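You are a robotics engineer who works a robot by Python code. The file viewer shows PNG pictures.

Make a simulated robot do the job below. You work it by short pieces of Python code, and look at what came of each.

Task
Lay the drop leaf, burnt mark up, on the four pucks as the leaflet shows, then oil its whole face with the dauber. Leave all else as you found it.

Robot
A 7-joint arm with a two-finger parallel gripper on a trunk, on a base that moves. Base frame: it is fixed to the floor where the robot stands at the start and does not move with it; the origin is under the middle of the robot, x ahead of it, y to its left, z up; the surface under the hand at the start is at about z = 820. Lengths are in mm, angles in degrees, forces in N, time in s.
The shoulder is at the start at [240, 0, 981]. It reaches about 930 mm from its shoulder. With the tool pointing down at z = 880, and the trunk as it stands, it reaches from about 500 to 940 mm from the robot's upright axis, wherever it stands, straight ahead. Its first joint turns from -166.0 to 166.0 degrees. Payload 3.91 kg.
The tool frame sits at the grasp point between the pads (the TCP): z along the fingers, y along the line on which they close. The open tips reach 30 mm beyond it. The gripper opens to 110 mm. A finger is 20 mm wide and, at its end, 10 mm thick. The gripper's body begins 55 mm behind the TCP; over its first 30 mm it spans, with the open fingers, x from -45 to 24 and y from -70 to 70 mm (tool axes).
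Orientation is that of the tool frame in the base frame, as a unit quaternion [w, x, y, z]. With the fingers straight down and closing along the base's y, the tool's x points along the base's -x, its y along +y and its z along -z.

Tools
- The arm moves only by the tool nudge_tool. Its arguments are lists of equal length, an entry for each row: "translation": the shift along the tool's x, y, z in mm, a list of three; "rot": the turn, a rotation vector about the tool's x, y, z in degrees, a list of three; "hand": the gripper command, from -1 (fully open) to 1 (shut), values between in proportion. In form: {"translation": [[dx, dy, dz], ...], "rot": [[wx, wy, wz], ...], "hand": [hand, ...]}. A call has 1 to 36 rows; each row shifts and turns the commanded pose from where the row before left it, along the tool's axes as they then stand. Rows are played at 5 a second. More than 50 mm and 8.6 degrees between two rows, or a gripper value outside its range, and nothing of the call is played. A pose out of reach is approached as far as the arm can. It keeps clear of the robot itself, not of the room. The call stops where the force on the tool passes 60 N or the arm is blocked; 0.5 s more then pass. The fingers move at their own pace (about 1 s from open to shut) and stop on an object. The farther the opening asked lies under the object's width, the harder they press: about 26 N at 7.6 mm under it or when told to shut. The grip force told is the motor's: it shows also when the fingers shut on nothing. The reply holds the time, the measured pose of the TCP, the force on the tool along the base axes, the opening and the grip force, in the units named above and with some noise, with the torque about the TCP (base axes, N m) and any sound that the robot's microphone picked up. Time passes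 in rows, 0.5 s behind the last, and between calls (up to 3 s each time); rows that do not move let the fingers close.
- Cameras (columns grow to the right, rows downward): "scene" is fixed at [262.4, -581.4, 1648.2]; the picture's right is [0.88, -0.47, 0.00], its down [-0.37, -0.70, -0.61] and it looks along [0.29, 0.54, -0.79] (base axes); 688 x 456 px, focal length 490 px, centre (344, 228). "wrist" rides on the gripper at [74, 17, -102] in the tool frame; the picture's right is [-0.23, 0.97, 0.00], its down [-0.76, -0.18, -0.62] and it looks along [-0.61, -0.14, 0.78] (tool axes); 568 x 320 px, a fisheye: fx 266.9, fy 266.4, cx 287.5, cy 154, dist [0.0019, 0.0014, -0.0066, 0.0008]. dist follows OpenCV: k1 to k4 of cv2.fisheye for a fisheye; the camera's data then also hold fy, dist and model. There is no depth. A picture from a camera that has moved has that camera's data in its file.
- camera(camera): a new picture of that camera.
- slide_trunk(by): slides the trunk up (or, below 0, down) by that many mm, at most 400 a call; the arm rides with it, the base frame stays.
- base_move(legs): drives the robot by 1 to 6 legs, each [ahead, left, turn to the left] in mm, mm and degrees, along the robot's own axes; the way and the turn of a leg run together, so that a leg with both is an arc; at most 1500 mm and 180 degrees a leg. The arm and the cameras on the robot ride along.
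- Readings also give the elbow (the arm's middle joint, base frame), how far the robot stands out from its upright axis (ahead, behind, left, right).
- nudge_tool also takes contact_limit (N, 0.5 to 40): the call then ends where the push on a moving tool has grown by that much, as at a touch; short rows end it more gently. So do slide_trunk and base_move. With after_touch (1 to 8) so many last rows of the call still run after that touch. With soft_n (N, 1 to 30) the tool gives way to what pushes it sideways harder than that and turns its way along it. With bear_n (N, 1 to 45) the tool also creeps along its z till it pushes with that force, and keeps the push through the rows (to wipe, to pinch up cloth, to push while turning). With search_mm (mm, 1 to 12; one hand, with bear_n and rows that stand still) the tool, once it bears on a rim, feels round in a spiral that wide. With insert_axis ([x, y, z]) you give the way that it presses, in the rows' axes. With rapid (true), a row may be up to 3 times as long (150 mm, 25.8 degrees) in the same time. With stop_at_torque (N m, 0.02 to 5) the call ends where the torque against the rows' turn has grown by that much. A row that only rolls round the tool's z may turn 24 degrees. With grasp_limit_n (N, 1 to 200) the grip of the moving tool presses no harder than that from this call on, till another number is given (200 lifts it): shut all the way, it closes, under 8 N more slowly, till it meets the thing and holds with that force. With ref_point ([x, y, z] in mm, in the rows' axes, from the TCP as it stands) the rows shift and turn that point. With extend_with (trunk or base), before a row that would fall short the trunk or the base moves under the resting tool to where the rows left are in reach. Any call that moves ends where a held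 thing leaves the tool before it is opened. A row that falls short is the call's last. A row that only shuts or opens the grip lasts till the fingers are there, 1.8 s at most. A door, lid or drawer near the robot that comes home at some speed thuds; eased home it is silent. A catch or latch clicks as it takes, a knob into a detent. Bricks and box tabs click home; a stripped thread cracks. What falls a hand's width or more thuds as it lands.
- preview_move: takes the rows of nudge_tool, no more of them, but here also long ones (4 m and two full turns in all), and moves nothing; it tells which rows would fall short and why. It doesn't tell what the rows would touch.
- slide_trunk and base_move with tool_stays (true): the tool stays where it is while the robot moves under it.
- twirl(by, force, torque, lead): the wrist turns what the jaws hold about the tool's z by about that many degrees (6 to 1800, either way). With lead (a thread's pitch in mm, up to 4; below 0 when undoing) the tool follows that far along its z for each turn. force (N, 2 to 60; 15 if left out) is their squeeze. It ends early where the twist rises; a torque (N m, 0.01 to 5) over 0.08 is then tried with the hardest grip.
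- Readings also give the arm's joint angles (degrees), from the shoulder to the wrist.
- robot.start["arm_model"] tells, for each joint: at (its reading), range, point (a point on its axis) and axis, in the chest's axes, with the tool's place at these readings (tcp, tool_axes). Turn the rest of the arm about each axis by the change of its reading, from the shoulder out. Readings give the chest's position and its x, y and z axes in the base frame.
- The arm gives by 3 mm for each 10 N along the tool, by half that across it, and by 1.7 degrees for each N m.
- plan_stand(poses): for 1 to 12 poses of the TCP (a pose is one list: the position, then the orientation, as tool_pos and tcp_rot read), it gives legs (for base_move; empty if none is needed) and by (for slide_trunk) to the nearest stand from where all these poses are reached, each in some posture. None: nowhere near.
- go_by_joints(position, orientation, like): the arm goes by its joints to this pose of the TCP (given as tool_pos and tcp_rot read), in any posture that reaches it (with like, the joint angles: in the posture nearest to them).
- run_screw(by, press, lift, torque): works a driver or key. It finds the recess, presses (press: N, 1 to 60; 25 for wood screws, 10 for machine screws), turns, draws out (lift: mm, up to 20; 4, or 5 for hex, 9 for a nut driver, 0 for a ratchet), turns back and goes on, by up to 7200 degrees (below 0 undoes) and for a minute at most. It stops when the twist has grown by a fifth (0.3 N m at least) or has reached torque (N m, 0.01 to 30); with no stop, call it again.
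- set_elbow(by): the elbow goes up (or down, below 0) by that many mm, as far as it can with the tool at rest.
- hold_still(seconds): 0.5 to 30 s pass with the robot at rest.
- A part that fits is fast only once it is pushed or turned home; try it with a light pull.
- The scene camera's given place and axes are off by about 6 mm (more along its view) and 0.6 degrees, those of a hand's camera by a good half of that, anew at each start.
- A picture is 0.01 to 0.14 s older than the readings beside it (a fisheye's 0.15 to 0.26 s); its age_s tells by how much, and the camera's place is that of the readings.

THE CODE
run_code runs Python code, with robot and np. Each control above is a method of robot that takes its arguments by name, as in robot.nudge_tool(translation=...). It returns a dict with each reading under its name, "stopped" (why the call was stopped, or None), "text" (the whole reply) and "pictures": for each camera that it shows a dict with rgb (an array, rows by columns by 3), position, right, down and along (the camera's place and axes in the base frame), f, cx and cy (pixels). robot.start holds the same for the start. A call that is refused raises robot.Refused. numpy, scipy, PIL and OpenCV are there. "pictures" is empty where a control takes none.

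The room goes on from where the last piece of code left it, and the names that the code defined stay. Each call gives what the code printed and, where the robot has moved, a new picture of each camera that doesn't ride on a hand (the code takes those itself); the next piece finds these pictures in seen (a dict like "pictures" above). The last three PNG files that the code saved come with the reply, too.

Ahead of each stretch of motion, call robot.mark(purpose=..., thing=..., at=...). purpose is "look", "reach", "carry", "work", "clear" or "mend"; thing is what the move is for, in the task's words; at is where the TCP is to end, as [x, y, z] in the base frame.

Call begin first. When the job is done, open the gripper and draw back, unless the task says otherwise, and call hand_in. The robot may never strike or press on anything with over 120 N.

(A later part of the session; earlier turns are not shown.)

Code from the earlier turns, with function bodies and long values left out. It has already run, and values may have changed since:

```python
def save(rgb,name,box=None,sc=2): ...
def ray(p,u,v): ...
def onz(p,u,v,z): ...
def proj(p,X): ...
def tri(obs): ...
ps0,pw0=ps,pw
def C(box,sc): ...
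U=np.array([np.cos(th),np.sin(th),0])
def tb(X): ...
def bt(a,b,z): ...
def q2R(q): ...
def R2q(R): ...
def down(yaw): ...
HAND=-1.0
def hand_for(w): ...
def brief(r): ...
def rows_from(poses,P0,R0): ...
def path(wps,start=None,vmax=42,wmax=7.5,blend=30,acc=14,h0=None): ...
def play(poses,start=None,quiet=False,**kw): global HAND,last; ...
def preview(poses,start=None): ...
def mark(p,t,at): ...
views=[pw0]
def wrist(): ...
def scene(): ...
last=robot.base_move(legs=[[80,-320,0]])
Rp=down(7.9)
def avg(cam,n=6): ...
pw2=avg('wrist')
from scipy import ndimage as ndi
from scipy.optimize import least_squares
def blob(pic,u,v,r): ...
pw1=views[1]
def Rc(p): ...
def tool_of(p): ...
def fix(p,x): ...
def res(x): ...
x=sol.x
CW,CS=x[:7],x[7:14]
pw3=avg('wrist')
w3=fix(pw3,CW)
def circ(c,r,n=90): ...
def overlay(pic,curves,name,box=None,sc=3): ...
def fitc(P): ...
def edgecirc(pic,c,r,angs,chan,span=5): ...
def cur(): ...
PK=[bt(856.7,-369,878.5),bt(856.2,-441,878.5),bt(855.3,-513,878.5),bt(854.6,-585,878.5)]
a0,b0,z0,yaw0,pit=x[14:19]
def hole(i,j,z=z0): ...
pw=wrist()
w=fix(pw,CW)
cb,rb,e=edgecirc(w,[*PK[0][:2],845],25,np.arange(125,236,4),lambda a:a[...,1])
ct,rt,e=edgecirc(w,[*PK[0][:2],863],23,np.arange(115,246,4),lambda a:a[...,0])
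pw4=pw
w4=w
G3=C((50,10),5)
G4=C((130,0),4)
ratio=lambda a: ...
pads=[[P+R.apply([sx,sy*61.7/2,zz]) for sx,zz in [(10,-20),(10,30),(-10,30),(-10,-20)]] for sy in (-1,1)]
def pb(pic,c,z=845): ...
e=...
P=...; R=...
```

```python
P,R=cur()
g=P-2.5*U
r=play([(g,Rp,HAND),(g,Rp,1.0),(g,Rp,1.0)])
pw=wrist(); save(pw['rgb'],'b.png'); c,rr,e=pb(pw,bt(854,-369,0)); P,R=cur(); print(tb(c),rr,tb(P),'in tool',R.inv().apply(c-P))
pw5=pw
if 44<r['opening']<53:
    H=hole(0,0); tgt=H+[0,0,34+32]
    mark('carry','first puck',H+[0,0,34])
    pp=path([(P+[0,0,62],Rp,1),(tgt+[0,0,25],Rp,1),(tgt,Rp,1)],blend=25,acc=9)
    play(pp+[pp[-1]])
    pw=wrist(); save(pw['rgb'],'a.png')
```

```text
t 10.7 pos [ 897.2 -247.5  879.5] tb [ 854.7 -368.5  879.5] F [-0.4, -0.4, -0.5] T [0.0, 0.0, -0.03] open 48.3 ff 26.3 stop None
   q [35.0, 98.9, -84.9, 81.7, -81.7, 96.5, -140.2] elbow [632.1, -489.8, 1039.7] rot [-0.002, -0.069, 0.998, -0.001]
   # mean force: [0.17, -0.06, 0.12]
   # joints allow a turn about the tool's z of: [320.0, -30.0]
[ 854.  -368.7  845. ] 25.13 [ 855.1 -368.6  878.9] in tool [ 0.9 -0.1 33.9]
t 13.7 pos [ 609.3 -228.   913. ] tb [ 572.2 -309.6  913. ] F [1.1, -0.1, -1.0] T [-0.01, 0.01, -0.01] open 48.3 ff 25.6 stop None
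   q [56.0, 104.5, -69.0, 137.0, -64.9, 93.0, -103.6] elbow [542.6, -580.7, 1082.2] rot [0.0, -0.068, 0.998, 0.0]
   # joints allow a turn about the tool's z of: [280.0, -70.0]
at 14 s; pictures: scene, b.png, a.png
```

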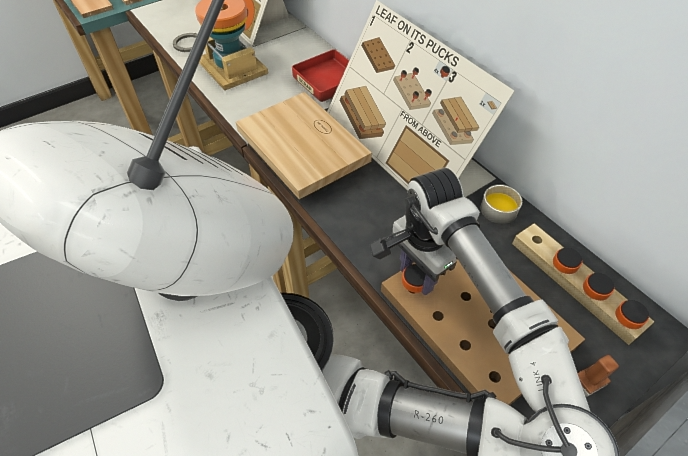

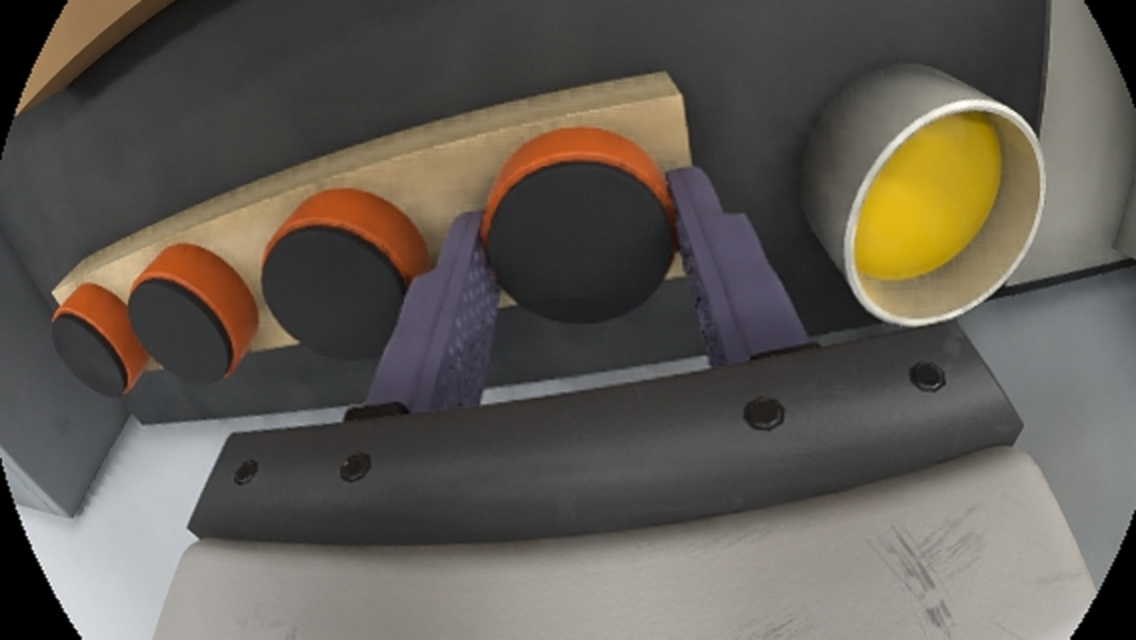

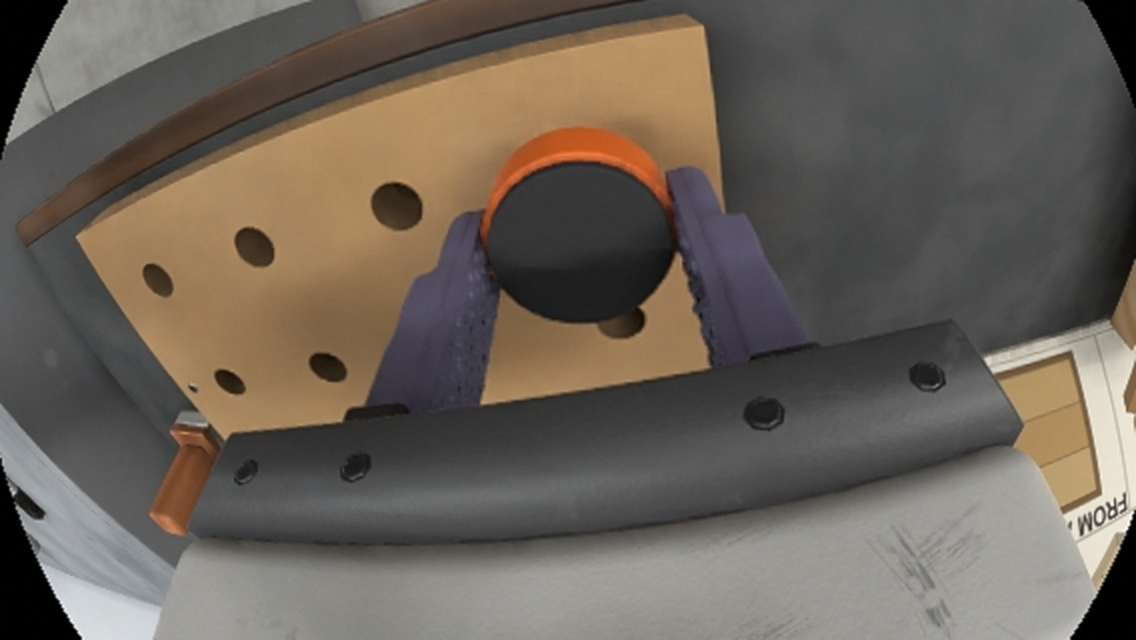

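```python
def bpt(bp,da,db,dz=0):
    c,s_=np.cos(np.radians(bp[3])),np.sin(np.radians(bp[3])); return bt(bp[0]+c*da-s_*db,bp[1]+s_*da+c*db,bp[2]+dz)
def hxy(i,j): return (i-1)*70,(1.5-j)*70
BP=np.array([a0,b0,846,yaw0])
def board_fit(pic,holes,extra=[],bp0=None):
    w=fix(pic,CW); obs=[]; bp0=BP if bp0 is None else bp0
    for i,j in holes:
        c=bpt(bp0,*hxy(i,j))
        for sp in (6,3): c,r,e=edgecirc(w,c,10,np.arange(0,360,10),lambda a:a[...,0],span=sp)
        print('  hole',i,j,tb(c),round(r,2),round(e,2))
        if e<0.5: obs.append((hxy(i,j),proj(w,c)))
    obs+=extra
    f=least_squares(lambda b:np.concatenate([proj(w,bpt(b,*d))-uv for d,uv in obs]),bp0)
    print('  board',np.round(f.x,2).tolist(),'res',np.round(f.fun,2).tolist())
    return f.x,obs
pw6=pw
bp,obs6=board_fit(pw6,[(0,1),(0,2),(0,3),(1,2),(1,3)])
w=fix(pw6,CW); P,R=tool_of(pw6)
H=bpt(bp,*hxy(0,0)); print('hole',tb(H),'tool',tb(P),(R*Rp.inv()).as_rotvec(degrees=True))
c,rr,e=pb(pw6,P,P[2]-33.5); print('puck',tb(c),rr,e)
def rect(bp,ha,hb,dz=0):
    cs=[(-ha,-hb),(ha,-hb),(ha,hb),(-ha,hb),(-ha,-hb)]
    return [bpt(bp,*(np.array(cs[k])*(1-t)+np.array(cs[k+1])*t),dz) for k in range(4) for t in np.linspace(0,1,25)]
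overlay(w,[rect(bp,110,150)]+[circ(bpt(bp,*hxy(i,j)),10) for i in range(2) for j in range(4)],'a.png',(0,0,420,240),3)
```

```text
hole 0 1 [ 569.7 -376.7  846. ] 9.85 0.11
  hole 0 2 [ 568.6 -446.1  846. ] 9.81 0.16
  hole 0 3 [ 567.8 -515.5  846. ] 9.88 0.24
  hole 1 2 [ 638.4 -447.4  846. ] 9.75 0.21
  hole 1 3 [ 637.3 -516.7  846. ] 9.77 0.36
  board [639.7, -413.28, 844.81, -0.81] res [-0.0, 0.01, 0.01, 0.11, -0.11, -0.01, 0.08, -0.12, -0.01, -0.01]
hole [ 571.2 -307.3  844.8] tool [ 571.7 -309.6  912.4] [ 0.1 -0.1 -0. ]
puck [ 570.6 -309.5  878.9] 25.11 0.13
at 14 s; pictures: a.png
```

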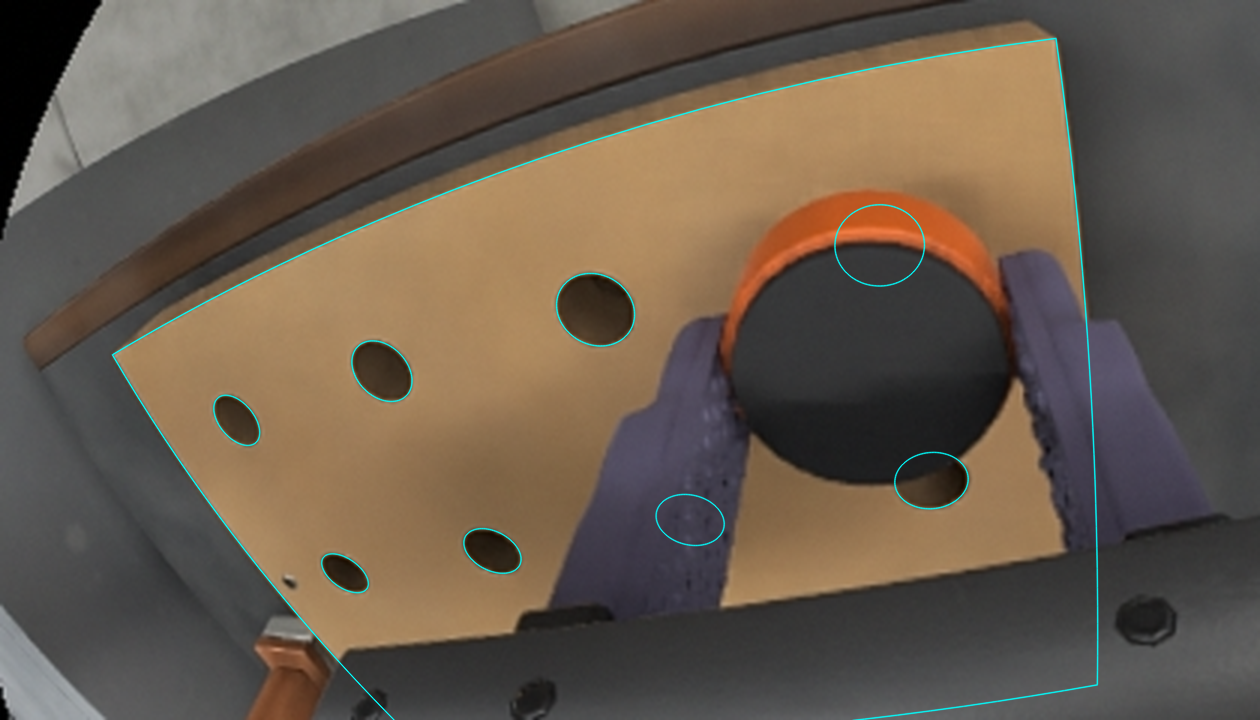

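```python
BP=bp.copy()
def insert(d):
    P,R=cur(); d=np.array([d[0],d[1],0])
    zs=np.linspace(P[2]-4,875,8)
    return play([(np.array([P[0]+d[0],P[1]+d[1],z]),R,1) for z in zs],contact_limit=8)
mark('carry','first puck',H+[0,0,33])
r=insert(H-c)
pw=wrist(); save(pw['rgb'],'a.png'); print(tb(cur()[0]))
```

```text
t 15.3 pos [ 609.5 -226.9  898.1] tb [ 572.5 -308.5  898.1] F [0.1, 0.4, 1.4] T [0.01, 0.0, 0.05] open 44.4 ff 25.5 stop stopped in row 6: the force on the tool changed by as much as was asked; the commanded pose now lies on the row's line, as far along as the tool got
   q [55.7, 103.7, -71.2, 138.0, -67.2, 91.8, -103.0] elbow [542.6, -580.2, 1078.6] rot [0.001, -0.069, 0.998, 0.001]
   # joints allow a turn about the tool's z of: [280.0, -70.0]
   # stopped in row 6: the force on the tool changed by as much as was asked; the commanded pose now lies on the row's line, as far along as the tool got
[ 571.5 -308.4  897.2]
at 15 s; pictures: scene, a.png
```

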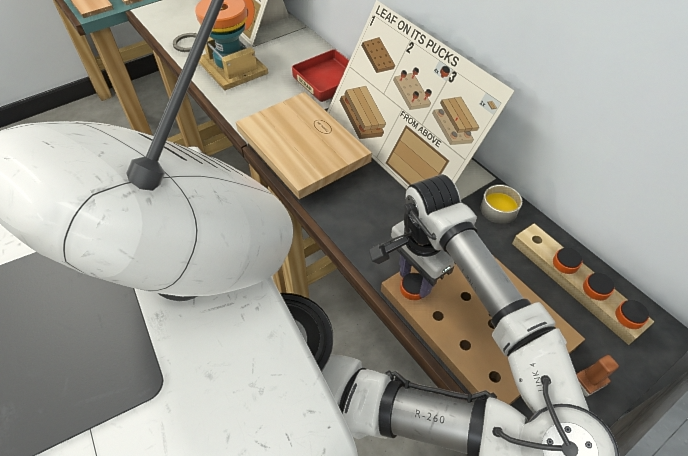

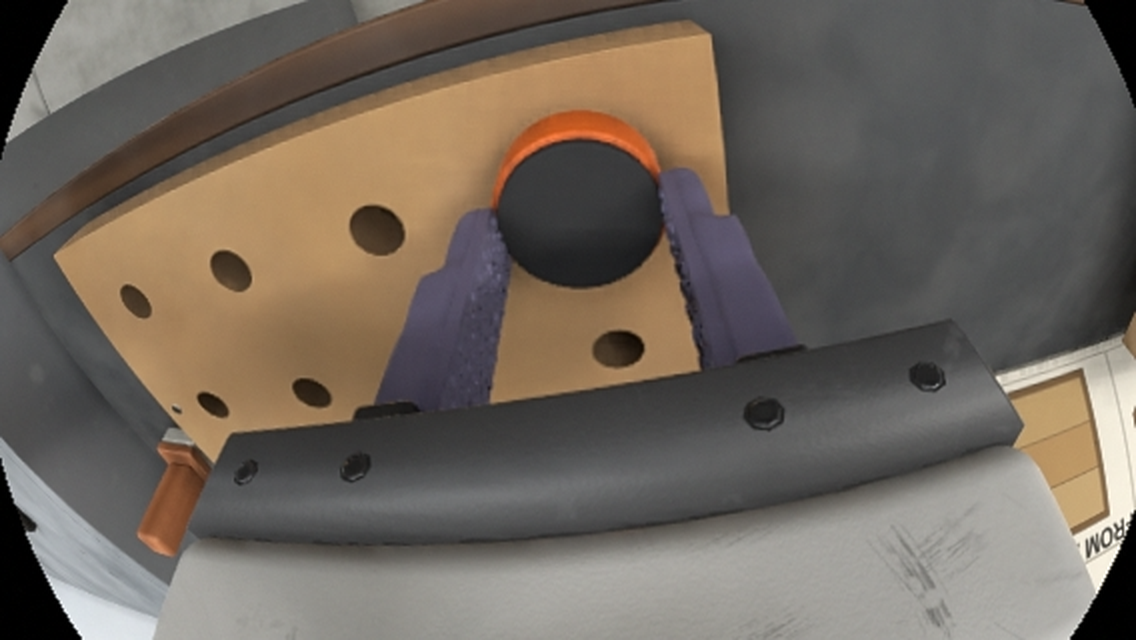

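```python
pw7=pw
bp,obs7=board_fit(pw7,[(0,1),(0,2),(0,3),(1,0),(1,2),(1,3)])
H=bpt(bp,*hxy(0,0)); print(tb(H))
for z in (845,848,851,854,857):
    c,rr,e=pb(pw7,H,z); print(tb(c),rr,e)
w=fix(pw7,CW)
overlay(w,[circ(H,25),circ(H+[0,0,20],23)],'a.png',(200,20,380,180),6)
save(seen['scene']['rgb'],'b.png',(375,245,455,320),12)
print(r['text'])
```

```text
hole 0 1 [ 570.6 -379.3  844.8] 10.09 0.11
  hole 0 2 [ 569.7 -450.2  844.8] 10.12 0.13
  hole 0 3 [ 568.6 -521.1  844.8] 10.08 0.24
  hole 1 0 [ 642.6 -309.2  844.8] 10.07 0.13
  hole 1 2 [ 640.6 -451.4  844.8] 10.09 0.23
  hole 1 3 [ 639.6 -522.3  844.8] 9.9 0.29
  board [639.11, -413.98, 846.99, -0.8] res [0.07, 0.01, -0.07, -0.02, -0.12, 0.04, -0.07, -0.01, 0.12, -0.03, 0.03, -0.01]
[ 570.6 -308.   847. ]
[ 572.3 -308.4  845. ] 25.57 0.09
[ 570.8 -308.1  848. ] 24.97 0.08
[ 569.3 -307.8  851. ] 24.39 0.17
[ 568.1 -307.5  854. ] 24.1 0.08
[ 566.6 -307.3  857. ] 23.57 0.14
time_s: 15.3
tool_pos: [609.5, -226.9, 898.1]
tcp_rot: [0.001, -0.069, 0.998, 0.001]
force: [0.1, 0.4, 1.4]
ft_torque: [0.01, 0.0, 0.05]
opening: 44.4
finger_force: 25.5
joint angles: [55.7, 103.7, -71.2, 138.0, -67.2, 91.8, -103.0]
elbow: [542.6, -580.2, 1078.6]
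joints allow a turn about the tool's z of: [280.0, -70.0]
trunk travel left (down, up): [-496.0, 186.0]
robot x, y, heading: [83.2, -311.8, 0.1]
stands out: [574.0, 340.0, 340.0, 340.0]
chest position: [221.5, -312.6, 981.6]
chest axes: [[1.0, 0.0, 0.0001], [0.0, 1.0, 0.0], [-0.0001, 0.0, 1.0]]
stopped in row 6: the force on the tool changed by as much as was asked; the commanded pose now lies on the row's line, as far along as the tool got
at 15 s; pictures: a.png, b.png
```

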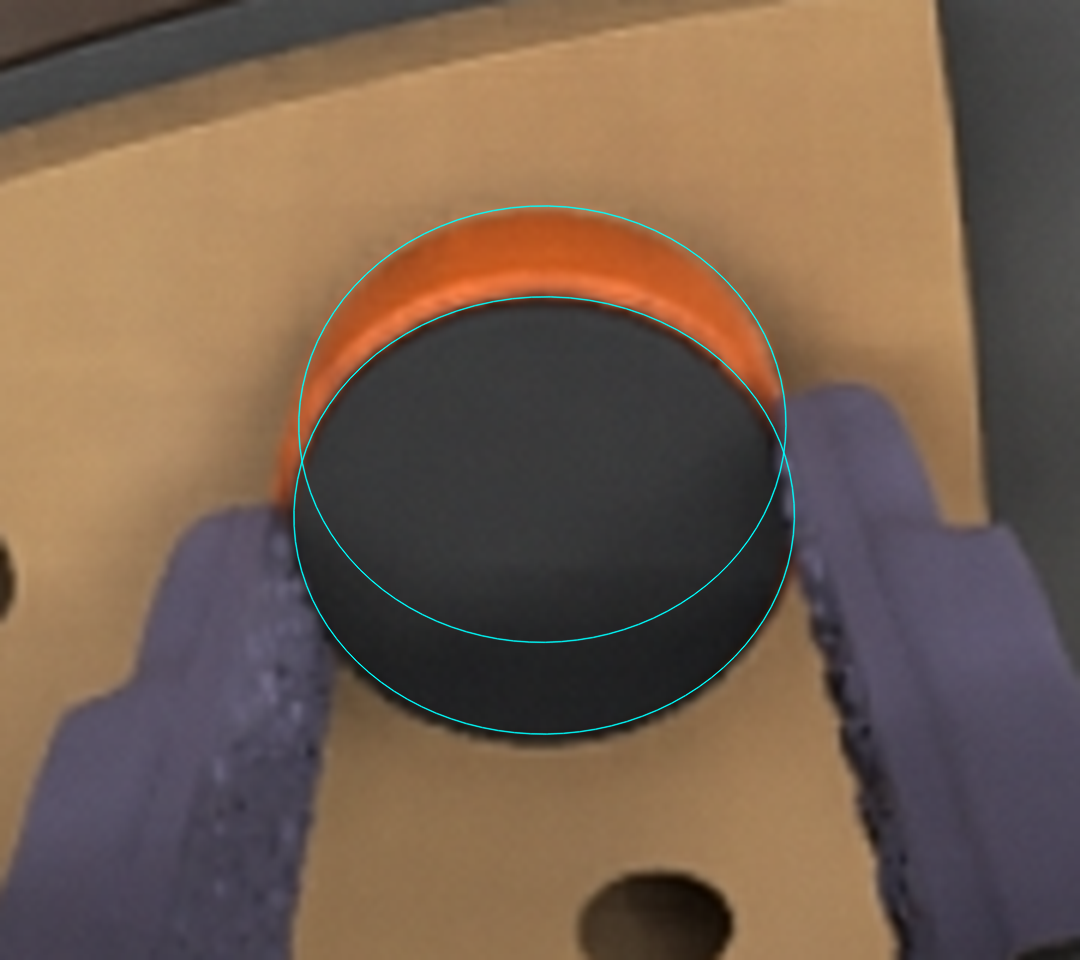

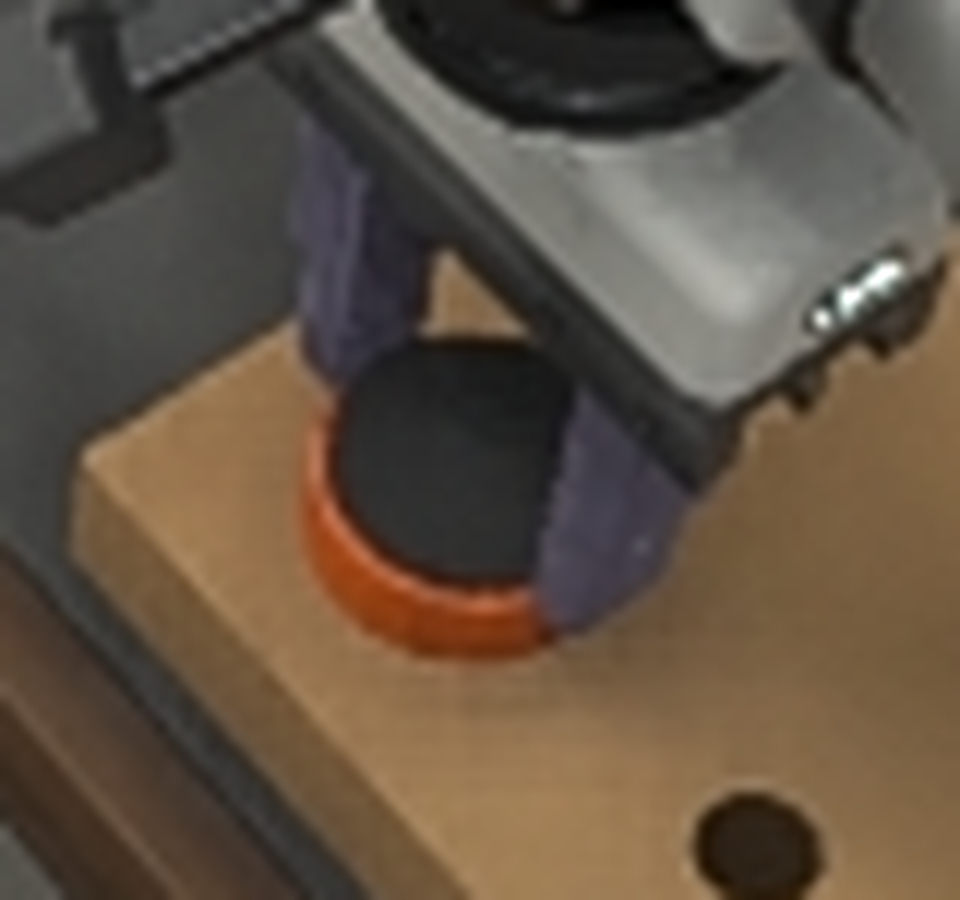

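```python
P,R=cur()
mark('work','first puck',P-[0,0,2])
r=play([(P-[0,0,3],R,1),(P-[0,0,6],R,1),(P-[0,0,6],R,1)])
pw=wrist()
bp,_=board_fit(pw,[(0,1),(0,2),(0,3),(1,0),(1,2),(1,3)])
H=bpt(bp,*hxy(0,0)); print(tb(H),tb(cur()[0]))
for dz in (-1,0,1,2):
    c,rr,e=pb(pw,H,H[2]+dz); print(tb(c),rr,e)
save(pw['rgb'],'a.png')
```

```text
t 16.0 pos [ 608.8 -225.   897.5] tb [ 572.1 -306.5  897.5] F [0.1, -0.3, 17.3] T [-0.11, 0.06, -0.01] open 44.4 ff 25.4 stop None
   q [55.5, 103.6, -71.4, 138.0, -67.4, 91.8, -102.9] elbow [542.6, -580.2, 1078.6] rot [0.003, -0.069, 0.998, 0.001]
   # joints allow a turn about the tool's z of: [280.0, -70.0]
  hole 0 1 [ 571.7 -378.6  844.8] 10.17 0.12
  hole 0 2 [ 570.6 -449.8  844.8] 10.07 0.15
  hole 0 3 [ 569.8 -521.1  844.8] 10.13 0.28
  hole 1 0 [ 644.2 -308.   844.8] 10.17 0.17
  hole 1 2 [ 641.9 -450.9  844.8] 10.1 0.32
  hole 1 3 [ 641.2 -522.3  844.8] 9.98 0.38
  board [639.82, -412.75, 847.8, -0.79] res [0.07, -0.05, 0.0, 0.08, -0.15, -0.05, -0.1, -0.06, 0.15, 0.11, -0.01, -0.04]
[ 571.3 -306.8  847.8] [ 571.6 -306.6  898. ]
[ 572.5 -306.7  846.8] 25.52 0.15
[ 572.  -306.5  847.8] 25.29 0.13
[ 571.5 -306.4  848.8] 25.1 0.1
[ 570.8 -306.3  849.8] 24.7 0.1
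at 16 s; pictures: scene, a.png
```

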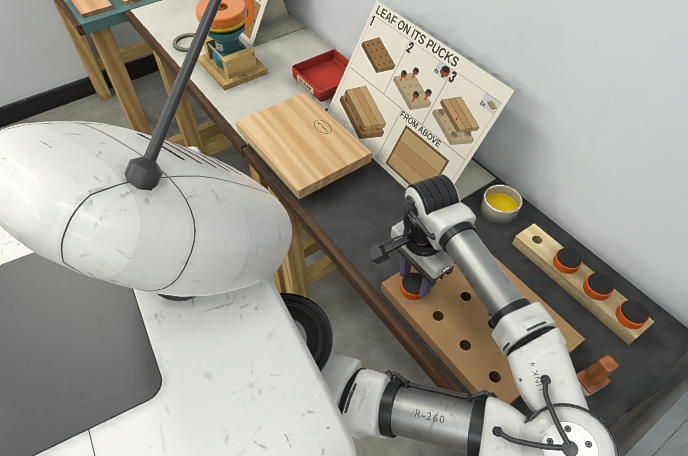

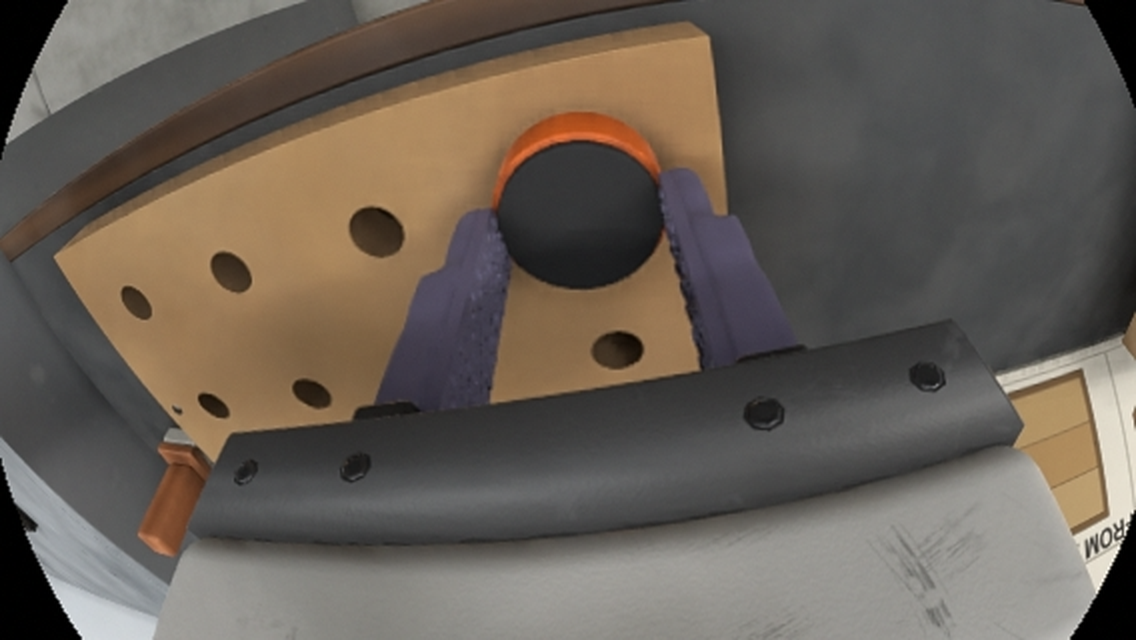

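```python
BP=np.array([639.6,-413.3,846.5,-0.8])
PK=[bt(854-k,-368.7-72*k,878.5) for k in range(4)]
NM=['first puck','second puck','third puck','fourth puck']
HO=hand_for(62)
def release_and_reach(k,preload):
    P,R=cur(); P0=P-[0,0,preload]
    mark('clear',NM[k-1],P)
    play([(P,R,HO),(P,R,HO)],start=(P0,R),quiet=True)
    mark('reach',NM[k],PK[k])
    pp=path([(np.array([P[0],P[1],935]),Rp,HO),(np.array([*PK[k][:2],935]),Rp,HO),(PK[k],Rp,HO)],blend=25,acc=9)
    play(pp+[pp[-1]])
def grip_and_carry(k,ij):
    pic=wrist(); P,R=tool_of(pic); c,rr,e=pb(pic,PK[k],845); print('puck',tb(c),rr,e,'tool',tb(P))
    assert e<0.5 and np.linalg.norm((c-P)[:2])<6
    g=np.array([c[0],c[1],P[2]]) if np.linalg.norm((c-P)[:2])>1.2 else P
    r=play([(g,R,1.0),(g,R,1.0),(g,R,1.0)])
    assert 46<r['opening']<52
    H=bpt(BP,*hxy(*ij)); tgt=H+[0,0,33+28]
    mark('carry',NM[k],H+[0,0,33])
    P,R=cur()
    pp=path([(P+[0,0,62],Rp,1),(tgt+[0,0,30],Rp,1),(tgt,Rp,1)],blend=25,acc=9)
    play(pp+[pp[-1]])
    pic=wrist(); save(pic['rgb'],'a.png'); return pic
release_and_reach(1,5.5)
pw8=grip_and_carry(1,(2,0))
```

```text
t 19.9 pos [ 906.8 -321.3  878.6] tb [ 854.  -442.9  878.6] F [0.5, 0.9, 3.2] T [-0.09, -0.01, 0.02] open 62.1 ff 0.0 stop None
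   q [41.7, 98.3, -84.4, 80.9, -82.5, 96.7, -147.9] elbow [609.8, -523.5, 1037.3] rot [0.0, -0.069, 0.998, 0.002]
   # joints allow a turn about the tool's z of: [330.0, -20.0]
puck [ 850.3 -440.   845. ] 23.9 0.05 tool [ 852.5 -441.2  877.9]
t 21.0 pos [ 903.3 -318.3  877.3] tb [ 851.  -439.4  877.3] F [0.4, 1.0, 2.5] T [-0.03, -0.06, -0.01] open 48.4 ff 25.9 stop None
   q [42.0, 98.4, -84.4, 81.8, -82.5, 96.7, -147.2] elbow [607.0, -526.9, 1035.8] rot [0.001, -0.067, 0.998, 0.0]
   # mean force: [0.5, 0.01, 3.12]
   # joints allow a turn about the tool's z of: [330.0, -20.0]
t 23.6 pos [ 745.2 -209.7  906.4] tb [ 709.3 -310.1  906.4] F [-0.6, 0.4, -0.4] T [0.04, -0.01, -0.01] open 48.4 ff 25.7 stop None
   q [44.6, 102.4, -78.0, 113.0, -73.7, 95.9, -117.7] elbow [596.3, -536.6, 1064.4] rot [-0.001, -0.073, 0.997, 0.002]
   # joints allow a turn about the tool's z of: [290.0, -50.0]
at 24 s; pictures: scene, a.png
```

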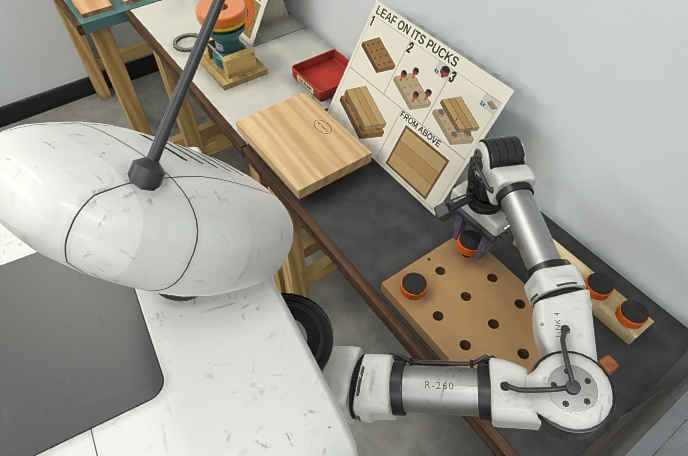

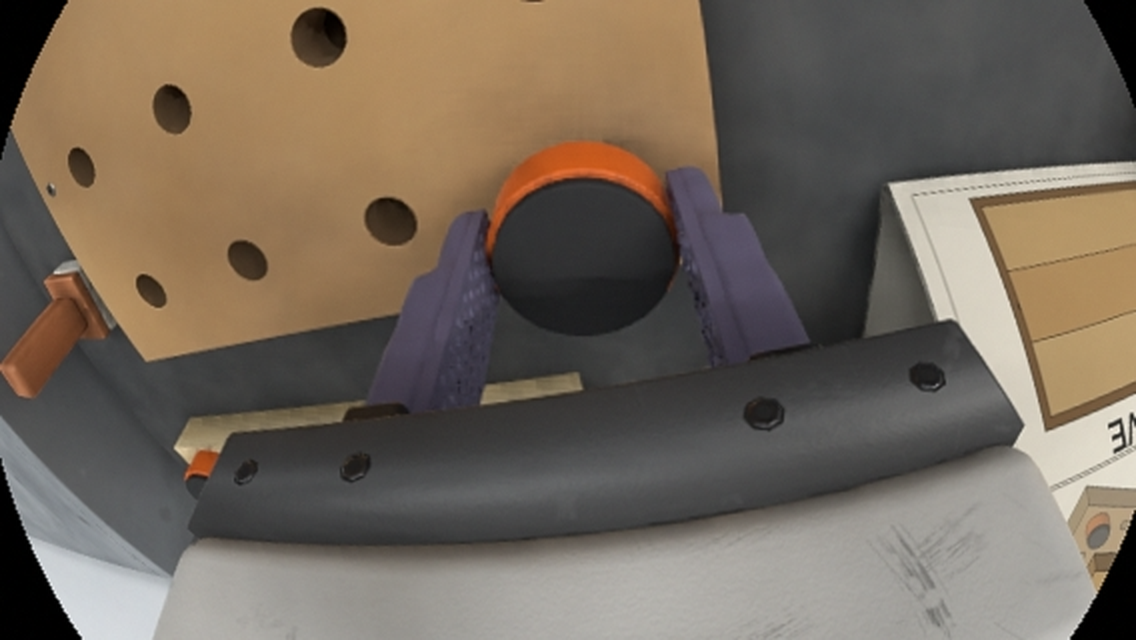

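```python
def edgepts(pic,c,r,angs,chan,span=5,sign=1):
    img=chan(np.asarray(pic['rgb'],float)); out=[]
    for t in np.radians(angs):
        rr=np.arange(r-span,r+span,0.1); X=[np.array(c)+q*np.array([np.cos(t),np.sin(t),0]) for q in rr]
        uv=np.array([proj(pic,x_) for x_ in X]); g=ndi.map_coordinates(img,[uv[:,1],uv[:,0]],order=1)
        d=sign*ndi.gaussian_filter1d(g,4,order=1); out.append(uv[int(np.argmax(d))])
    return out
red=lambda a:a[...,0]
ARC=[(np.arange(130,231,5),ratio,25,1),(np.arange(120,241,5),red,23,20),(np.arange(-50,51,5),red,23,22)]
def arcs(w,c,model): return [edgepts(w,c+[0,0,m[1]],m[0],a[0],a[1],4) for a,m in zip(ARC,model)]
def rres(w,uvs,c,r,z): return [np.hypot(*(onz(w,*uv,z)-c)[:2])-r for uv in uvs]
w=fix(pw7,CW); bp,_=board_fit(pw7,[(0,1),(0,2),(0,3),(1,0),(1,2),(1,3)]); H=bpt(bp,*hxy(0,0))
MODEL=[]
for a,uvs in zip(ARC,arcs(w,H,[a[2:] for a in ARC])):
    f=least_squares(lambda m:rres(w,uvs,H,m[0],H[2]+m[1]),a[2:],loss='soft_l1',f_scale=.2); print('free',f.x.round(2).tolist(),np.std(f.fun))
    f=least_squares(lambda m:rres(w,uvs,H,a[2],H[2]+m[0]),[a[3]],loss='soft_l1',f_scale=.2); print('fixed r',f.x.round(2).tolist(),np.std(f.fun)); MODEL.append((a[2],f.x[0]))
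def puck_fit(pic,c0):
    w=fix(pic,CW); c=np.array(c0,float)
    for _ in range(2):
        A_=arcs(w,c,MODEL)
        f=least_squares(lambda c:np.concatenate([rres(w,uvs,c,m[0],c[2]+m[1]) for uvs,m in zip(A_,MODEL)]),c,loss='soft_l1',f_scale=.2); c=f.x
    return c,float(np.std(f.fun))
for pic in (pw6,pw8):
    P,R=tool_of(pic); c,e=puck_fit(pic,P-[0,0,32]); print('in tool',R.inv().apply(c-P),e)
bp,_=board_fit(pw8,[(1,1),(1,2),(1,3),(2,1),(2,2),(2,3)]); H=bpt(bp,*hxy(2,0)); print(tb(H),tb(c),tb(P),(R*Rp.inv()).as_rotvec(degrees=True))
```

```text
hole 0 1 [ 569.8 -378.3  846.5] 9.97 0.1
  hole 0 2 [ 568.9 -448.5  846.5] 10.01 0.13
  hole 0 3 [ 567.9 -518.5  846.5] 9.97 0.25
  hole 1 0 [ 641.  -309.   846.5] 9.94 0.13
  hole 1 2 [ 639.1 -449.6  846.5] 9.97 0.23
  hole 1 3 [ 638.1 -519.8  846.5] 9.81 0.32
  board [639.11, -413.97, 847.0, -0.8] res [0.06, 0.02, -0.06, -0.03, -0.12, 0.05, -0.06, 0.0, 0.13, -0.02, 0.04, -0.03]
free [24.9, 1.38] 0.09251973239956426
fixed r [1.78] 0.09539687300823127
free [22.96, 19.5] 0.13670253359411175
fixed r [19.64] 0.13786630300219693
free [22.08, 23.14] 0.1784840490557392
fixed r [21.79] 0.19998936085472332
in tool [ 2.1  0.2 32.7] 0.43024302104847784
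in tool [-1.8  0.2 31.9] 0.17370433676180197
  hole 1 1 [ 640.9 -377.9  846.5] 9.8 0.08
  hole 1 2 [ 640.  -446.8  846.5] 9.82 0.13
  hole 1 3 [ 639.1 -515.9  846.5] 9.8 0.22
  hole 2 1 [ 709.6 -378.8  846.5] 9.78 0.1
  hole 2 2 [ 708.7 -447.7  846.5] 9.76 0.12
  hole 2 3 [ 708.  -516.9  846.5] 9.79 0.24
  board [640.39, -414.3, 843.94, -0.73] res [-0.07, -0.02, -0.09, -0.02, 0.02, -0.11, 0.01, 0.07, 0.03, 0.09, 0.15, -0.07]
[ 711.7 -310.2  843.9] [ 711.2 -310.5  873.4] [ 709.5 -310.6  905.4] [-0.1  0.2  0.4]
at 24 s; pictures: none, as the robot has not moved
```

```python
def insert(d,n=7):
    P,R=cur(); d=np.array([d[0],d[1],-4])
    return play([(P+d,R,1)]*n,bear_n=20)
def seat_check(holes,ij):
    pic=wrist(); bp,_=board_fit(pic,holes); H=bpt(bp,*hxy(*ij)); P,R=tool_of(pic); c,e=puck_fit(pic,[H[0],H[1],P[2]-32]); print('puck-hole',tb(c-H),e,'tool',tb(P)); save(pic['rgb'],'a.png'); return pic
mark('work',NM[1],H+[0,0,32])
r=insert(H-c)
pw9=seat_check([(1,1),(1,2),(1,3),(2,1),(2,2),(2,3)],(2,0))
```

```text
t 25.2 pos [ 745.6 -207.9  880.8] tb [ 709.9 -308.4  880.8] F [1.0, 0.2, 18.6] T [-0.16, -0.01, 0.03] open 48.4 ff 25.6 stop None
   q [44.6, 100.5, -80.9, 114.4, -76.7, 93.8, -117.2] elbow [598.3, -536.3, 1055.3] rot [0.001, -0.073, 0.997, 0.0]
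   # mean force: [-0.54, -0.38, 5.34]
   # joints allow a turn about the tool's z of: [290.0, -50.0]
  hole 1 1 [ 640.6 -379.2  846.5] 10.01 0.06
  hole 1 2 [ 639.8 -449.3  846.5] 9.99 0.13
  hole 1 3 [ 638.8 -519.1  846.5] 9.81 0.19
  hole 2 1 [ 710.9 -380.4  846.5] 10.01 0.08
  hole 2 2 [ 710.  -450.5  846.5] 9.99 0.2
  hole 2 3 [ 709.  -520.6  846.5] 9.91 0.31
  board [640.24, -414.07, 846.77, -0.8] res [0.04, 0.17, -0.09, 0.04, -0.21, 0.15, 0.16, -0.15, 0.02, -0.14, -0.04, -0.12]
puck-hole [-0.4  0.3  1. ] 0.12383621456796232 tool [ 709.4 -310.   879.8]
at 25 s; pictures: scene, a.png
```

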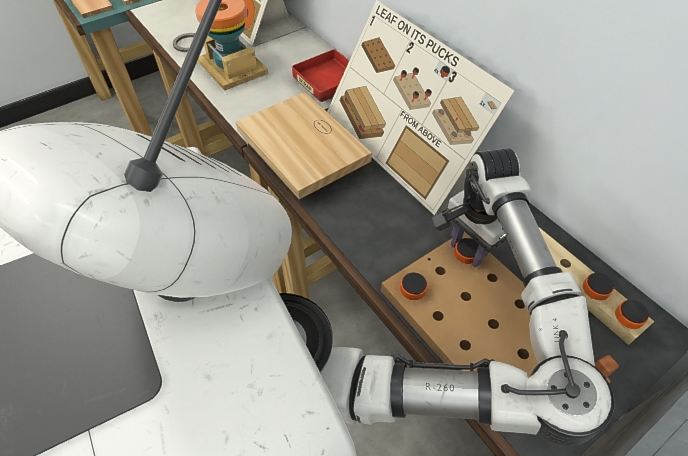

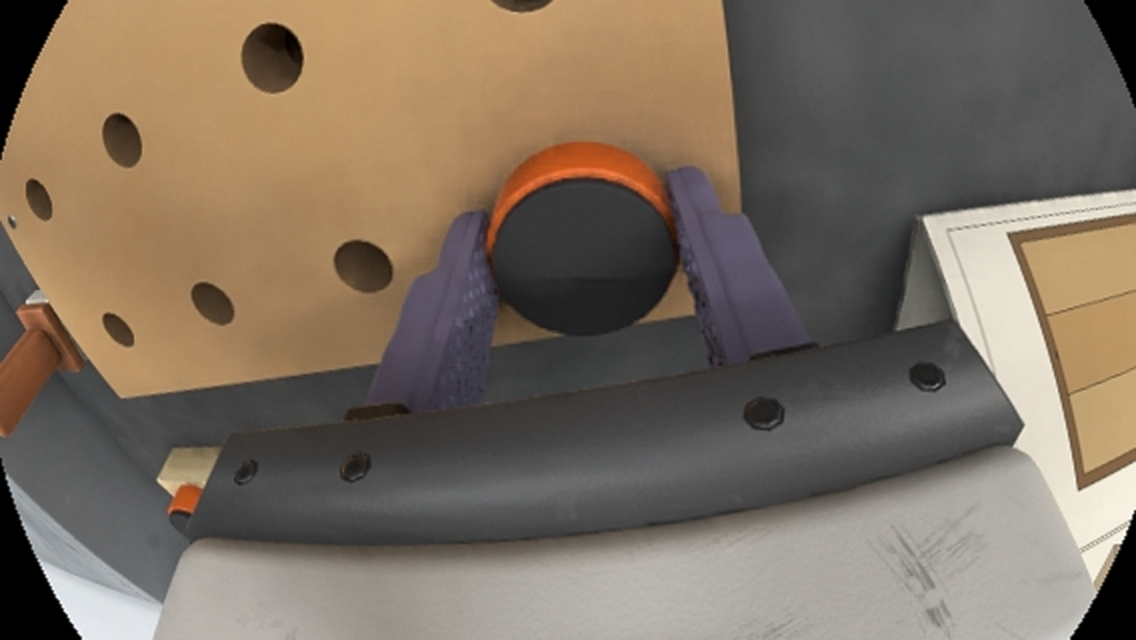

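```python
def pull_check(up=2.5):
    P,R=cur(); pre=last['force'][2]*0.3
    return play([(P+[0,0,up],R,1)]*3,start=(P-[0,0,pre],R))
r=pull_check()
pw9=seat_check([(1,1),(1,2),(1,3),(2,1),(2,2),(2,3)],(2,0))
```

```text
t 25.9 pos [ 745.8 -208.   880.9] tb [ 710.1 -308.5  880.9] F [-1.5, 0.6, 2.0] T [0.0, 0.01, 0.03] open 48.4 ff 25.4 stop None
   q [44.7, 100.6, -80.7, 114.3, -76.3, 94.0, -117.4] elbow [598.3, -536.3, 1055.3] rot [-0.002, -0.072, 0.997, 0.0]
   # mean force: [-2.16, 0.23, 3.49]
   # joints allow a turn about the tool's z of: [290.0, -50.0]
  hole 1 1 [ 640.2 -379.9  846.5] 10.13 0.06
  hole 1 2 [ 639.3 -450.9  846.5] 10.15 0.14
  hole 1 3 [ 638.4 -521.9  846.5] 10.09 0.2
  hole 2 1 [ 711.2 -380.9  846.5] 10.12 0.06
  hole 2 2 [ 710.3 -451.9  846.5] 10.14 0.18
  hole 2 3 [ 709.4 -523.   846.5] 10.06 0.27
  board [639.77, -413.71, 848.4, -0.75] res [-0.07, 0.03, -0.02, -0.0, -0.05, -0.04, 0.06, 0.04, 0.04, -0.04, 0.05, -0.02]
puck-hole [-0.1  0.1  0.3] 0.11536144304880894 tool [ 709.1 -309.7  880.8]
at 26 s; pictures: scene, a.png
```

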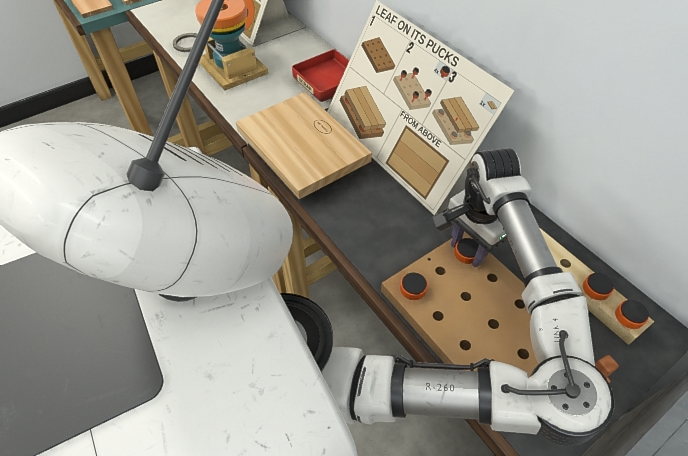

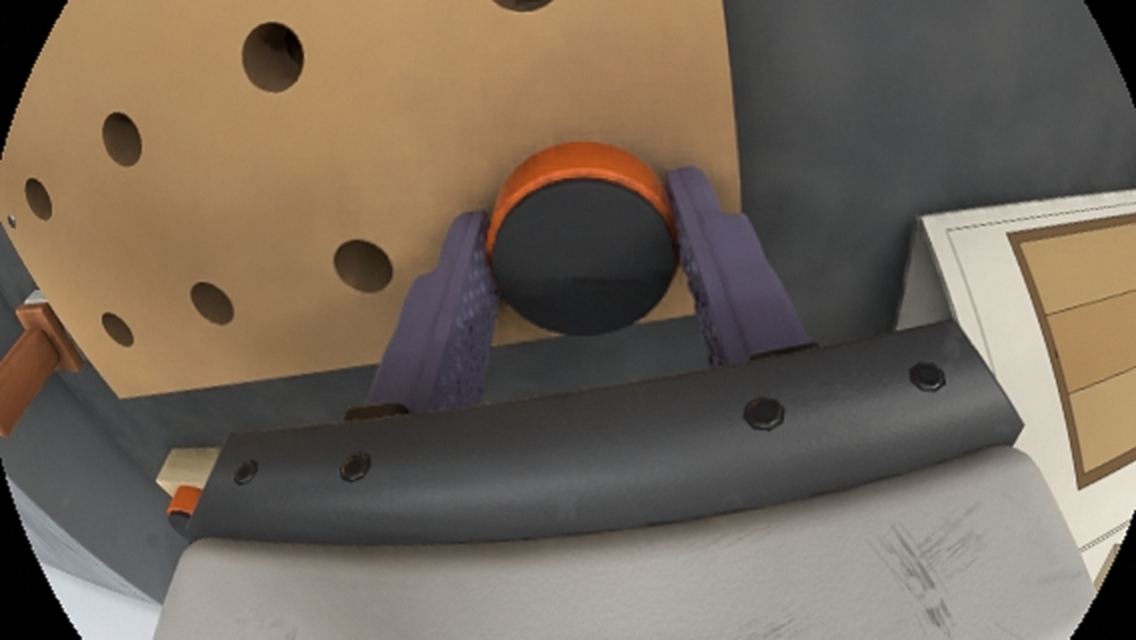

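```python
r=pull_check(2.5)
pw9=seat_check([(1,1),(1,2),(1,3),(2,1),(2,2),(2,3)],(2,0))
```

```text
t 26.6 pos [ 744.5 -207.8  883.2] tb [ 708.9 -308.2  883.2] F [-0.6, -0.3, -0.8] T [0.02, 0.02, -0.01] open 48.4 ff 25.5 stop None
   q [44.7, 100.8, -80.4, 114.2, -76.0, 94.2, -117.4] elbow [595.1, -537.4, 1051.1] rot [-0.003, -0.072, 0.997, 0.0]
   # mean force: [-0.79, 0.37, -1.08]
   # joints allow a turn about the tool's z of: [290.0, -50.0]
  hole 1 1 [ 641.  -379.5  846.5] 10.13 0.07
  hole 1 2 [ 640.2 -450.4  846.5] 10.09 0.12
  hole 1 3 [ 639.4 -521.1  846.5] 10.11 0.27
  hole 2 1 [ 712.  -380.4  846.5] 10.07 0.11
  hole 2 2 [ 711.1 -451.3  846.5] 10.04 0.13
  hole 2 3 [ 710.1 -522.1  846.5] 9.98 0.36
  board [640.6, -413.43, 848.22, -0.69] res [0.07, 0.09, -0.05, -0.03, -0.11, 0.01, -0.03, -0.07, 0.01, -0.07, 0.05, 0.09]
puck-hole [-0.2 -0.1  2.7] 0.14039255535608666 tool [ 709.8 -309.6  883.1]
at 27 s; pictures: scene, a.png
```

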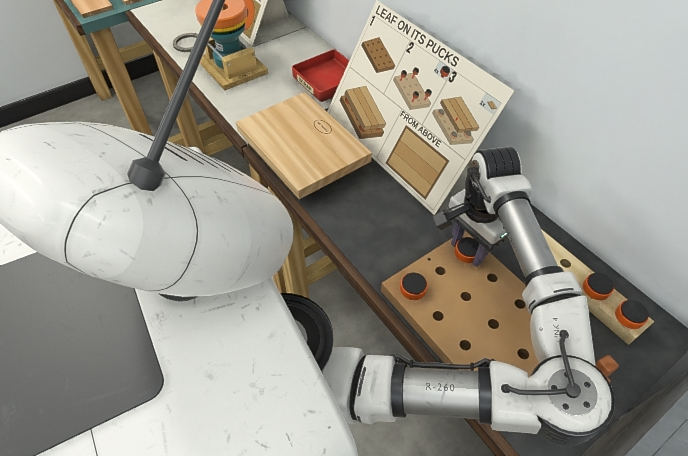

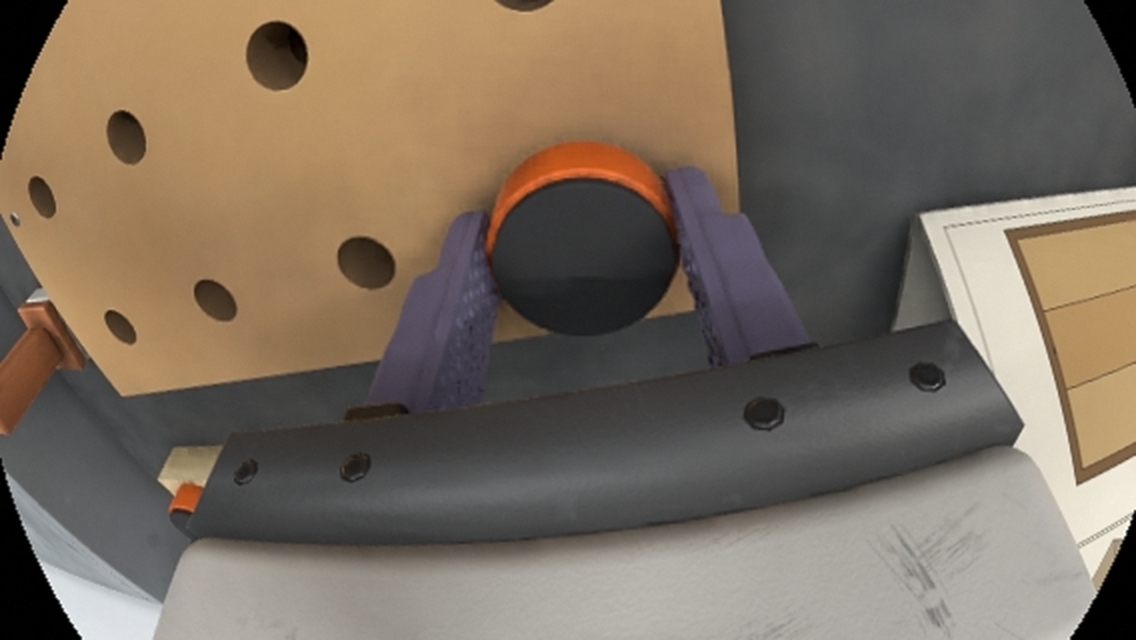

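```python
P,R=cur()
mark('mend',NM[1],P)
h=hand_for(56)
r=play([(P,R,h),(P+[0,0,3],R,h),(P+[0,0,3],R,1),(P+[0,0,3],R,1)])
pw9=seat_check([(1,1),(1,2),(2,1),(2,2)],(2,0))
P,R=cur()
r=play([(P-[0,0,4],R,1),(P-[0,0,8],R,1),(P-[0,0,8],R,1),(P-[0,0,8],R,1)])
r=pull_check(2.5)
def seat_check(holes,ij):
    pic=wrist(); bp,_=board_fit(pic,holes); H=bpt(bp,*hxy(*ij)); P,R=tool_of(pic); c,e=puck_fit(pic,H+[0,0,1]); print('puck-hole',tb(c-H),e,'tool',tb(P)); save(pic['rgb'],'a.png'); return pic
pw9=seat_check([(1,1),(1,2),(1,3),(2,1),(2,2),(2,3)],(2,0))
```

```text
t 28.8 pos [ 746.2 -208.   885.4] tb [ 710.5 -308.6  885.4] F [-0.5, 0.1, -0.5] T [-0.04, 0.0, -0.02] open 48.3 ff 26.0 stop None
   q [44.7, 100.9, -80.1, 114.0, -75.8, 94.3, -117.4] elbow [595.8, -535.8, 1055.4] rot [-0.003, -0.072, 0.997, 0.0]
   # mean force: [-0.31, 0.13, -0.01]
   # joints allow a turn about the tool's z of: [290.0, -50.0]
  hole 1 1 [ 641.3 -377.8  846.5] 9.98 0.06
  hole 1 2 [ 640.3 -447.7  846.5] 9.99 0.14
  hole 2 1 [ 711.3 -378.9  846.5] 9.98 0.09
  hole 2 2 [ 710.3 -449.   846.5] 9.96 0.13
  board [640.76, -412.77, 846.57, -0.88] res [0.0, 0.05, -0.1, 0.01, 0.06, -0.01, 0.02, -0.09]
puck-hole [-1.  -0.1  0.7] 0.44086812136446274 tool [ 710.4 -309.2  884.4]
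t 29.7 pos [ 746.  -208.   885.3] tb [ 710.3 -308.6  885.3] F [2.7, -1.5, 16.2] T [-0.08, 0.0, 0.02] open 48.3 ff 25.9 stop None
   q [44.7, 100.9, -80.2, 114.2, -76.1, 94.2, -117.3] elbow [595.2, -538.0, 1056.2] rot [0.001, -0.071, 0.997, 0.001]
   # mean force: [2.72, -1.3, 16.57]
   # joints allow a turn about the tool's z of: [290.0, -50.0]
t 30.4 pos [ 746.  -208.   885.4] tb [ 710.3 -308.6  885.4] F [0.0, -1.5, 2.7] T [0.02, -0.03, -0.01] open 48.3 ff 26.5 stop None
   q [44.7, 100.9, -80.1, 114.1, -75.9, 94.3, -117.4] elbow [595.2, -538.0, 1056.2] rot [-0.001, -0.073, 0.997, 0.0]
   # mean force: [0.52, -0.91, 2.1]
   # joints allow a turn about the tool's z of: [290.0, -50.0]
  hole 1 1 [ 641.4 -380.3  846.5] 10.12 0.05
  hole 1 2 [ 640.4 -451.2  846.5] 10.09 0.11
  hole 1 3 [ 639.4 -521.9  846.5] 10.04 0.25
  hole 2 1 [ 712.4 -381.4  846.5] 10.11 0.09
  hole 2 2 [ 711.4 -452.4  846.5] 10.09 0.12
  hole 2 3 [ 710.3 -523.4  846.5] 10.16 0.28
  board [640.89, -414.22, 848.36, -0.84] res [-0.0, 0.07, -0.02, 0.05, -0.19, 0.01, 0.04, -0.05, 0.06, -0.06, 0.05, -0.06]
puck-hole [-0.9 -0.   0.4] 0.10825100331240606 tool [ 710.4 -310.5  886.3]
at 30 s; pictures: scene, a.png
```

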